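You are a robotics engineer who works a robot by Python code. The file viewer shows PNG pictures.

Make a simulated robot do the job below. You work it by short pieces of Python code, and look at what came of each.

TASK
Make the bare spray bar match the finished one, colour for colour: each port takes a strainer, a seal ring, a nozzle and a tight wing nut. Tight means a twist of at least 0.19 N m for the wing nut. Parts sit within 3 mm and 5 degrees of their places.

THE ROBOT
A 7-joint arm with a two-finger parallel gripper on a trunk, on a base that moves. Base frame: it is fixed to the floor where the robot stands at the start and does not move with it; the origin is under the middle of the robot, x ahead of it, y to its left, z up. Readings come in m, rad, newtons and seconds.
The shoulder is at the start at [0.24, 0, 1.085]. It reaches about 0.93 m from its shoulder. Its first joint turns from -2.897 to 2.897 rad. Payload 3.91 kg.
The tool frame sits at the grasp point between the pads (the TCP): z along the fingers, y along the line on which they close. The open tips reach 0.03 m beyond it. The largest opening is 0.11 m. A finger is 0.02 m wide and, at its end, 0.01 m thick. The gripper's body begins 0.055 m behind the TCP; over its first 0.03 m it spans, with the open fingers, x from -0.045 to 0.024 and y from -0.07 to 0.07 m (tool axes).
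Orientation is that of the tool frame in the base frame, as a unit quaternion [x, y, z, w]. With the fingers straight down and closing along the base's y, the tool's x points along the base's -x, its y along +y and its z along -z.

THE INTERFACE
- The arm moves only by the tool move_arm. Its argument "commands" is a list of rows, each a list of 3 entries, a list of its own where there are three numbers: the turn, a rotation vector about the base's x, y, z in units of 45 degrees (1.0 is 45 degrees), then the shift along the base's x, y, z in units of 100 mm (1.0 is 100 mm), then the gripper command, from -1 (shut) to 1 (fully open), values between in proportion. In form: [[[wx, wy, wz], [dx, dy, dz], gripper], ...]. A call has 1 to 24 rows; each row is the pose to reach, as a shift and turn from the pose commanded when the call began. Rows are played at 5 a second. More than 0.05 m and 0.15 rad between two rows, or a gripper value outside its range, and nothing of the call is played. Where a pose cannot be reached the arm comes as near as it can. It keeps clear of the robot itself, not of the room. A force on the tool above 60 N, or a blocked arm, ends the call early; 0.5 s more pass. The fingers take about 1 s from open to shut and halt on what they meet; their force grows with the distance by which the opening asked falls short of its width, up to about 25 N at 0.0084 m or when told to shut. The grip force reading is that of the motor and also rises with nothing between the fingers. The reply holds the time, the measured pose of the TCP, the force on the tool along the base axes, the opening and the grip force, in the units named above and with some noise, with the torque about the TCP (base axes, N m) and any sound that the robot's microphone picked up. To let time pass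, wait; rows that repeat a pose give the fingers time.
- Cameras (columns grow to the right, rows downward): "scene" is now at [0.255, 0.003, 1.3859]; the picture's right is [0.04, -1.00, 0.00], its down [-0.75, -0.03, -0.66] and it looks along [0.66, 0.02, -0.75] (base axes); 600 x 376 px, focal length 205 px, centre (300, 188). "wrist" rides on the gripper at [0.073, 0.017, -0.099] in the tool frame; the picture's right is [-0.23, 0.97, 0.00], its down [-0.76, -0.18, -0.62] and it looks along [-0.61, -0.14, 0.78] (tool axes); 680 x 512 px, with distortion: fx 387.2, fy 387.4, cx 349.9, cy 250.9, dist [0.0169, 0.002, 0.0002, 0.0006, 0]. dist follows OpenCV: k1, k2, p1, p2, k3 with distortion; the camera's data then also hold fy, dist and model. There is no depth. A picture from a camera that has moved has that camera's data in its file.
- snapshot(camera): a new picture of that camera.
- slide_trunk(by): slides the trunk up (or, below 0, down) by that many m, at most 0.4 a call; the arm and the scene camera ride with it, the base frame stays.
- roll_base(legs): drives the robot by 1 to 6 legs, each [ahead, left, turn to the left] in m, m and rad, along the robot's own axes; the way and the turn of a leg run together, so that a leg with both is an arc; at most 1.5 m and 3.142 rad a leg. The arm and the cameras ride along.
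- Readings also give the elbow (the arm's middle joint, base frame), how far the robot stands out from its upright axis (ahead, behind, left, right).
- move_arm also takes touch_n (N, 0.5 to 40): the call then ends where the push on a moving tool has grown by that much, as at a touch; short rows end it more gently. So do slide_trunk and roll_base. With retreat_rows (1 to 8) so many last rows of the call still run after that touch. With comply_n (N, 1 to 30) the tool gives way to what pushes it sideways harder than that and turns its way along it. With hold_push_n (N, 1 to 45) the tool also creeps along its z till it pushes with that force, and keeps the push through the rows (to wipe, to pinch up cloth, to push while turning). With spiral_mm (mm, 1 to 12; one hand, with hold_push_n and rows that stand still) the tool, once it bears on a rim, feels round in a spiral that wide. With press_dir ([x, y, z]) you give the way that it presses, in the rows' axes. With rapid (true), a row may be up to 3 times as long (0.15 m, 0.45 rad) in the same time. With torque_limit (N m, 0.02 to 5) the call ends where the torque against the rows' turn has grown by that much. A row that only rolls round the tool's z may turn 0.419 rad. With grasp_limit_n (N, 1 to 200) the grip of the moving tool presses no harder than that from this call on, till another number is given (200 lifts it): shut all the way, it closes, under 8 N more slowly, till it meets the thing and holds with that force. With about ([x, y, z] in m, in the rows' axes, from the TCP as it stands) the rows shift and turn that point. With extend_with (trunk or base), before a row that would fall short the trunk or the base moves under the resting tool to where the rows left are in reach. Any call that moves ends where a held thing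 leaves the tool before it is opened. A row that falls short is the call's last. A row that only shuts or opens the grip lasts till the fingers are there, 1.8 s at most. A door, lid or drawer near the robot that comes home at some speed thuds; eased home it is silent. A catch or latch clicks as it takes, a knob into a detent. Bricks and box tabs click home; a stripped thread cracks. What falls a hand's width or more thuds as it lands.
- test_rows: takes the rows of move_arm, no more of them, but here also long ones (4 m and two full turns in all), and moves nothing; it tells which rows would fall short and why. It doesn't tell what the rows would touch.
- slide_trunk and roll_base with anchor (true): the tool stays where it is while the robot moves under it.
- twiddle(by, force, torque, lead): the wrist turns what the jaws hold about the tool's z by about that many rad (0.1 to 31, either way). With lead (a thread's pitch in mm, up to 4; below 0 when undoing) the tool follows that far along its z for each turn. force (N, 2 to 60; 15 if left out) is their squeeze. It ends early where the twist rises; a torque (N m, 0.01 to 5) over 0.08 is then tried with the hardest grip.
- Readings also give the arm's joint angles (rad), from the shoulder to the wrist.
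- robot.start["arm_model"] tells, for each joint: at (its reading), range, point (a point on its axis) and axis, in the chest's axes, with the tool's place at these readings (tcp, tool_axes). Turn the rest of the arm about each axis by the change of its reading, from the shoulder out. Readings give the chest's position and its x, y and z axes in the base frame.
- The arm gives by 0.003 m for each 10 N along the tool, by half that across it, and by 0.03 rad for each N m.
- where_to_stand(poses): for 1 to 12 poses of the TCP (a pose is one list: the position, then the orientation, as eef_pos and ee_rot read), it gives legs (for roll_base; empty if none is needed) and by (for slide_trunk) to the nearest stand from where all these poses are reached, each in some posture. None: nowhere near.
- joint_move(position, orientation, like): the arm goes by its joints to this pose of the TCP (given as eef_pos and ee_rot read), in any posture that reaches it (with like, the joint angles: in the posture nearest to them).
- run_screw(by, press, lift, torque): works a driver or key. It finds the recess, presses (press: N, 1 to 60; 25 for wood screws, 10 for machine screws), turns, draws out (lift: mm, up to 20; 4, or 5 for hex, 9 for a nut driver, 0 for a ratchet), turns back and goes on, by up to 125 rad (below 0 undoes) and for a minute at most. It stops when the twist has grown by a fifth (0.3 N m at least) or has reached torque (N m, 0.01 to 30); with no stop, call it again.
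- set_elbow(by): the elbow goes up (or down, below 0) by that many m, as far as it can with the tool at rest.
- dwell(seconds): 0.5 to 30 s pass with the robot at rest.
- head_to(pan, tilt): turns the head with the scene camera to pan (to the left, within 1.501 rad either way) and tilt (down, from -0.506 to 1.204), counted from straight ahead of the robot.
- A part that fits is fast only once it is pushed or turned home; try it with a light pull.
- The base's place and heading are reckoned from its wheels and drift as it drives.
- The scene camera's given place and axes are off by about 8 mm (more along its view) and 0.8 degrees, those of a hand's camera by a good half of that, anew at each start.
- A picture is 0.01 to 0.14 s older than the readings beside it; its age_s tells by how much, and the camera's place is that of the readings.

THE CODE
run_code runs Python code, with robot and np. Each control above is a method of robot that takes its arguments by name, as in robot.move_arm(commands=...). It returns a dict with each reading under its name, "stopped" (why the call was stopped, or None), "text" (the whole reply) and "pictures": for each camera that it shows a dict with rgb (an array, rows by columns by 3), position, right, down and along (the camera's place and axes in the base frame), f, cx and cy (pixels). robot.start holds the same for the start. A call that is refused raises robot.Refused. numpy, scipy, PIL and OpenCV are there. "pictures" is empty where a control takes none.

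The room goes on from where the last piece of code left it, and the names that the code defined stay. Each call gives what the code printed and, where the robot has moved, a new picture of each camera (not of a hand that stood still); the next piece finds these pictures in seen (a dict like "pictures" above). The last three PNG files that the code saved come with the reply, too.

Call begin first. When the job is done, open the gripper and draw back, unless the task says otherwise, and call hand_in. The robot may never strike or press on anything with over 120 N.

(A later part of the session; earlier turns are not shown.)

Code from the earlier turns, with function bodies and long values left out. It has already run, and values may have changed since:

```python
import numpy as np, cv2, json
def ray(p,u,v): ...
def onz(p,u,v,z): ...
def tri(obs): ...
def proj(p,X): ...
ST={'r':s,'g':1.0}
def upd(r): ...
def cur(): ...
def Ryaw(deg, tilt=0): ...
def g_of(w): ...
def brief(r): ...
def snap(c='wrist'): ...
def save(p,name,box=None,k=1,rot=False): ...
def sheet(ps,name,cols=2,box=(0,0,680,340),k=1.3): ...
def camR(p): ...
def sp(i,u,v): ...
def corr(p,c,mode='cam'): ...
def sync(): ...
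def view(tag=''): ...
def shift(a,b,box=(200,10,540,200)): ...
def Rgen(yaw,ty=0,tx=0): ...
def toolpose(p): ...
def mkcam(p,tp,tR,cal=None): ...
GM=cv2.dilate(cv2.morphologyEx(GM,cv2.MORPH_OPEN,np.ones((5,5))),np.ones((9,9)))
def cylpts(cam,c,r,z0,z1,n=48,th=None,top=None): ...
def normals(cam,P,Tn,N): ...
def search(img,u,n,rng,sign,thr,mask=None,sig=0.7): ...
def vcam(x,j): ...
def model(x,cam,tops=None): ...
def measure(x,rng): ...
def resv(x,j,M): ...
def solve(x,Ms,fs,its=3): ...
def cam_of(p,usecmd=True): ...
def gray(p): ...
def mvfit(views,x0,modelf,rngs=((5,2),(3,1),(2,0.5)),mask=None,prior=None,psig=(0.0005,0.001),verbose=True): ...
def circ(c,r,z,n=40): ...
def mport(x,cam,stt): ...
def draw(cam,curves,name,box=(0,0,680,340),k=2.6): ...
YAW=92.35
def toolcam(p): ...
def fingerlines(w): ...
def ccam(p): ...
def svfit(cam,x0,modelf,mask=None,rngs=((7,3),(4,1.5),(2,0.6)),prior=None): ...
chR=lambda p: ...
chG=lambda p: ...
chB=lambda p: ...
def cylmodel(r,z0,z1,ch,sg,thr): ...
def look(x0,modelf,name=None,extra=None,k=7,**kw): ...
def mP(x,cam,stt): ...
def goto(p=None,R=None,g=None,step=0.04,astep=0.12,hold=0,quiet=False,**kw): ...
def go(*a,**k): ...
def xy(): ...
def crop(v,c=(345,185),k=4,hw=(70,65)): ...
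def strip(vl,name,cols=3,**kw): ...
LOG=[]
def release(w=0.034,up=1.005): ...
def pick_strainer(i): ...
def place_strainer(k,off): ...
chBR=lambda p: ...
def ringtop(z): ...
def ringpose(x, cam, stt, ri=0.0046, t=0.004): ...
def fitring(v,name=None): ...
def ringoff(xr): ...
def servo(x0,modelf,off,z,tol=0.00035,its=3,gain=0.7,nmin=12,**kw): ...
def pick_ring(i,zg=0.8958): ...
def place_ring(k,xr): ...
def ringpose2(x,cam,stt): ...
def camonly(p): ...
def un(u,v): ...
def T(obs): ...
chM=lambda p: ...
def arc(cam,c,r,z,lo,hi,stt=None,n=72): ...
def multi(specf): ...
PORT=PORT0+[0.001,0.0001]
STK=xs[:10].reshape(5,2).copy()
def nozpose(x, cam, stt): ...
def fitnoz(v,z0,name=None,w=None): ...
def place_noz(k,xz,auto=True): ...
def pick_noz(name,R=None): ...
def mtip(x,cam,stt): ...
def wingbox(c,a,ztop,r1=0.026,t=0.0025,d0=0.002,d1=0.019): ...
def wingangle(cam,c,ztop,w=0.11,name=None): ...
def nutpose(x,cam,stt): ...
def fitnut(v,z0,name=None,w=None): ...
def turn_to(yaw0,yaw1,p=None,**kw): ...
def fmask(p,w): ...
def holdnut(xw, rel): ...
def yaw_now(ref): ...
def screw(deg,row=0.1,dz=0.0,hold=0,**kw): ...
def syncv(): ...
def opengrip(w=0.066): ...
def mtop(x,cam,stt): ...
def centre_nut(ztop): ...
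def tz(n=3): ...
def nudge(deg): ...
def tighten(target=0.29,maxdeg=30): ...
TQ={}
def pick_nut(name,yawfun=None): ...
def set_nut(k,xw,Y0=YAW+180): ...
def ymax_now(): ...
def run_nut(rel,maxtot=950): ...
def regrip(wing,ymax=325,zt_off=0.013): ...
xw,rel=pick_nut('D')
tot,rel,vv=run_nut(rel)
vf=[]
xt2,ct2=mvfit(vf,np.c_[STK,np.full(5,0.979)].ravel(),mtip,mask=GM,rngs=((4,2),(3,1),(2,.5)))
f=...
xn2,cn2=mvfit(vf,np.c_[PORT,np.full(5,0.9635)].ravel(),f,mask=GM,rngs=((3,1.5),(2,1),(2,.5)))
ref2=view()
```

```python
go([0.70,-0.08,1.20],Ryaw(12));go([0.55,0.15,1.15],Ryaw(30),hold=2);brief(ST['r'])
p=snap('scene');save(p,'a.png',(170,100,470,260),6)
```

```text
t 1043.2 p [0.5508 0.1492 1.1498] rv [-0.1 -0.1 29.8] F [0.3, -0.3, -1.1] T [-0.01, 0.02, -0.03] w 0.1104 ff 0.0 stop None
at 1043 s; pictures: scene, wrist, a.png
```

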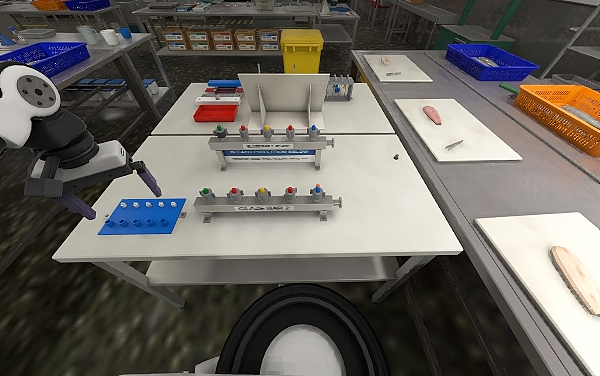

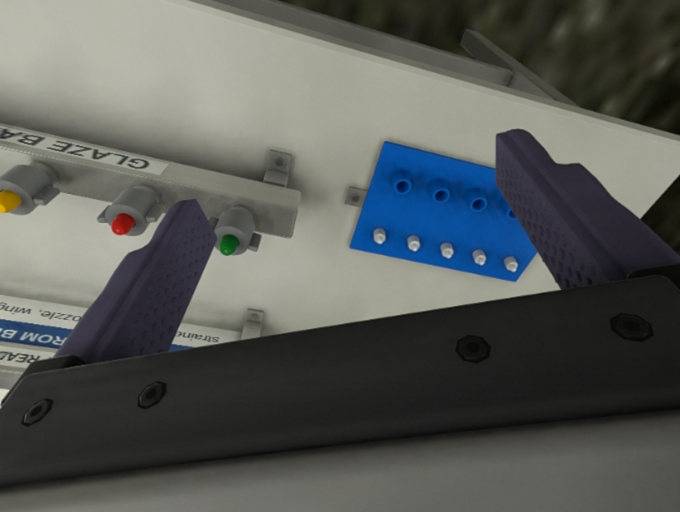

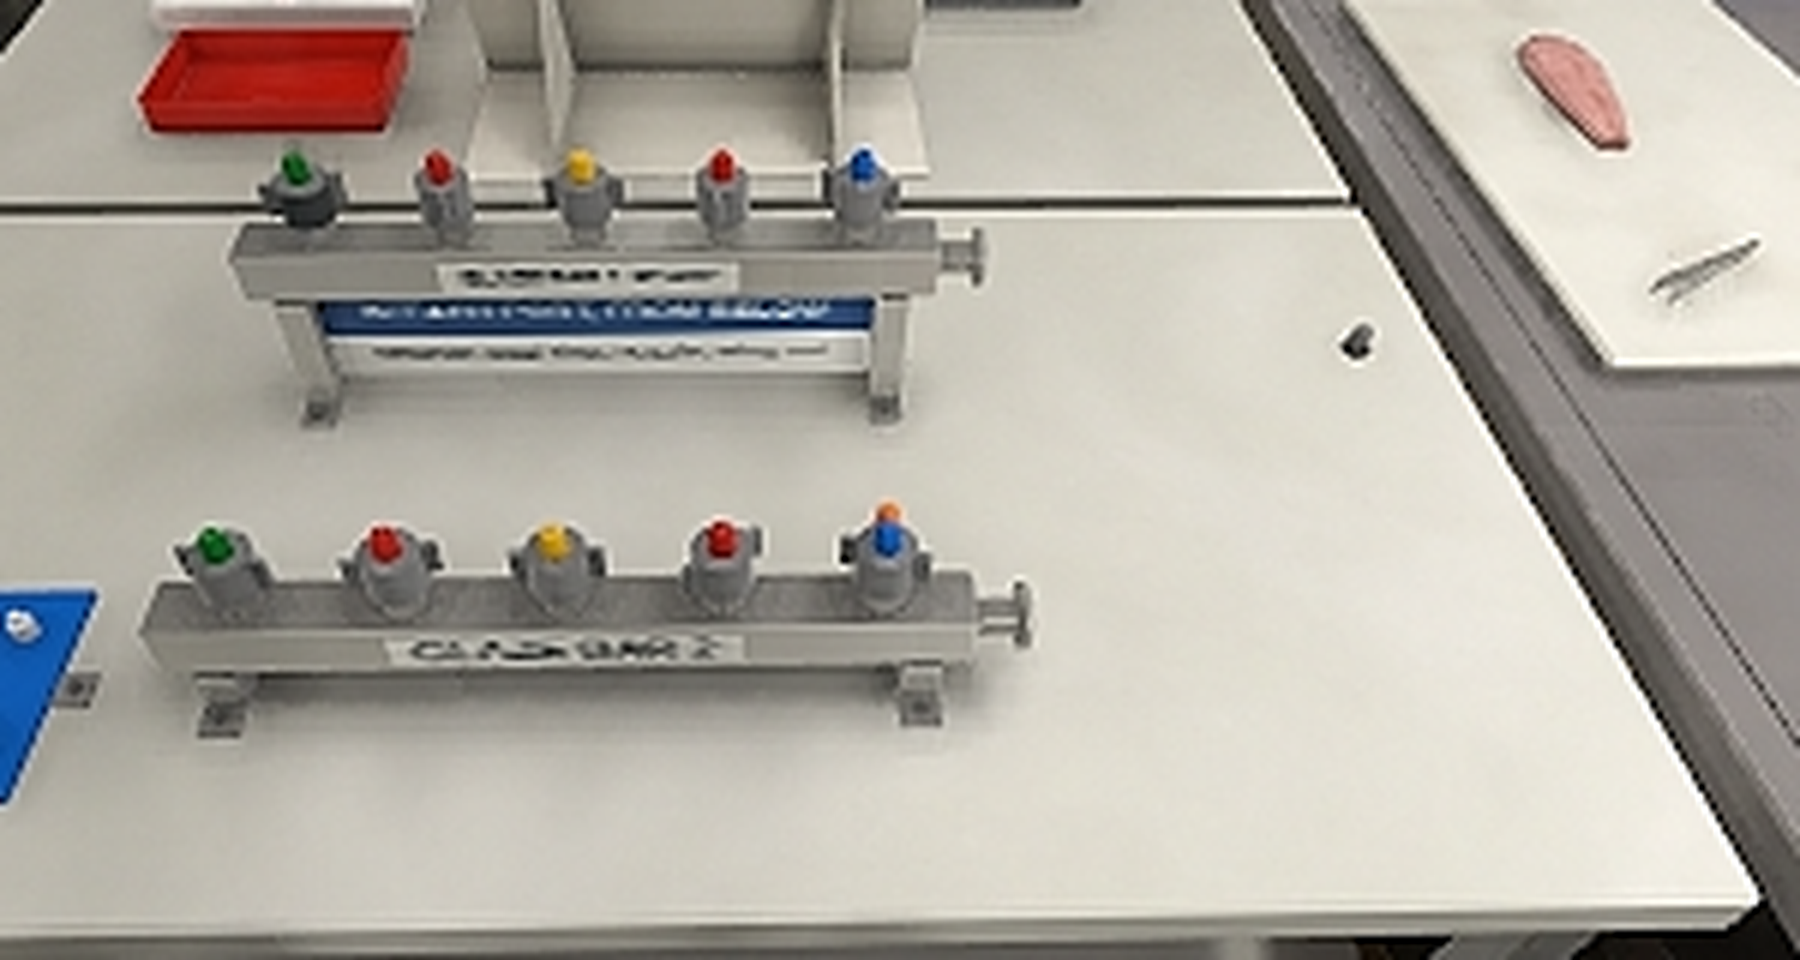

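Request:
hand_in()

```text
Handed in.
```

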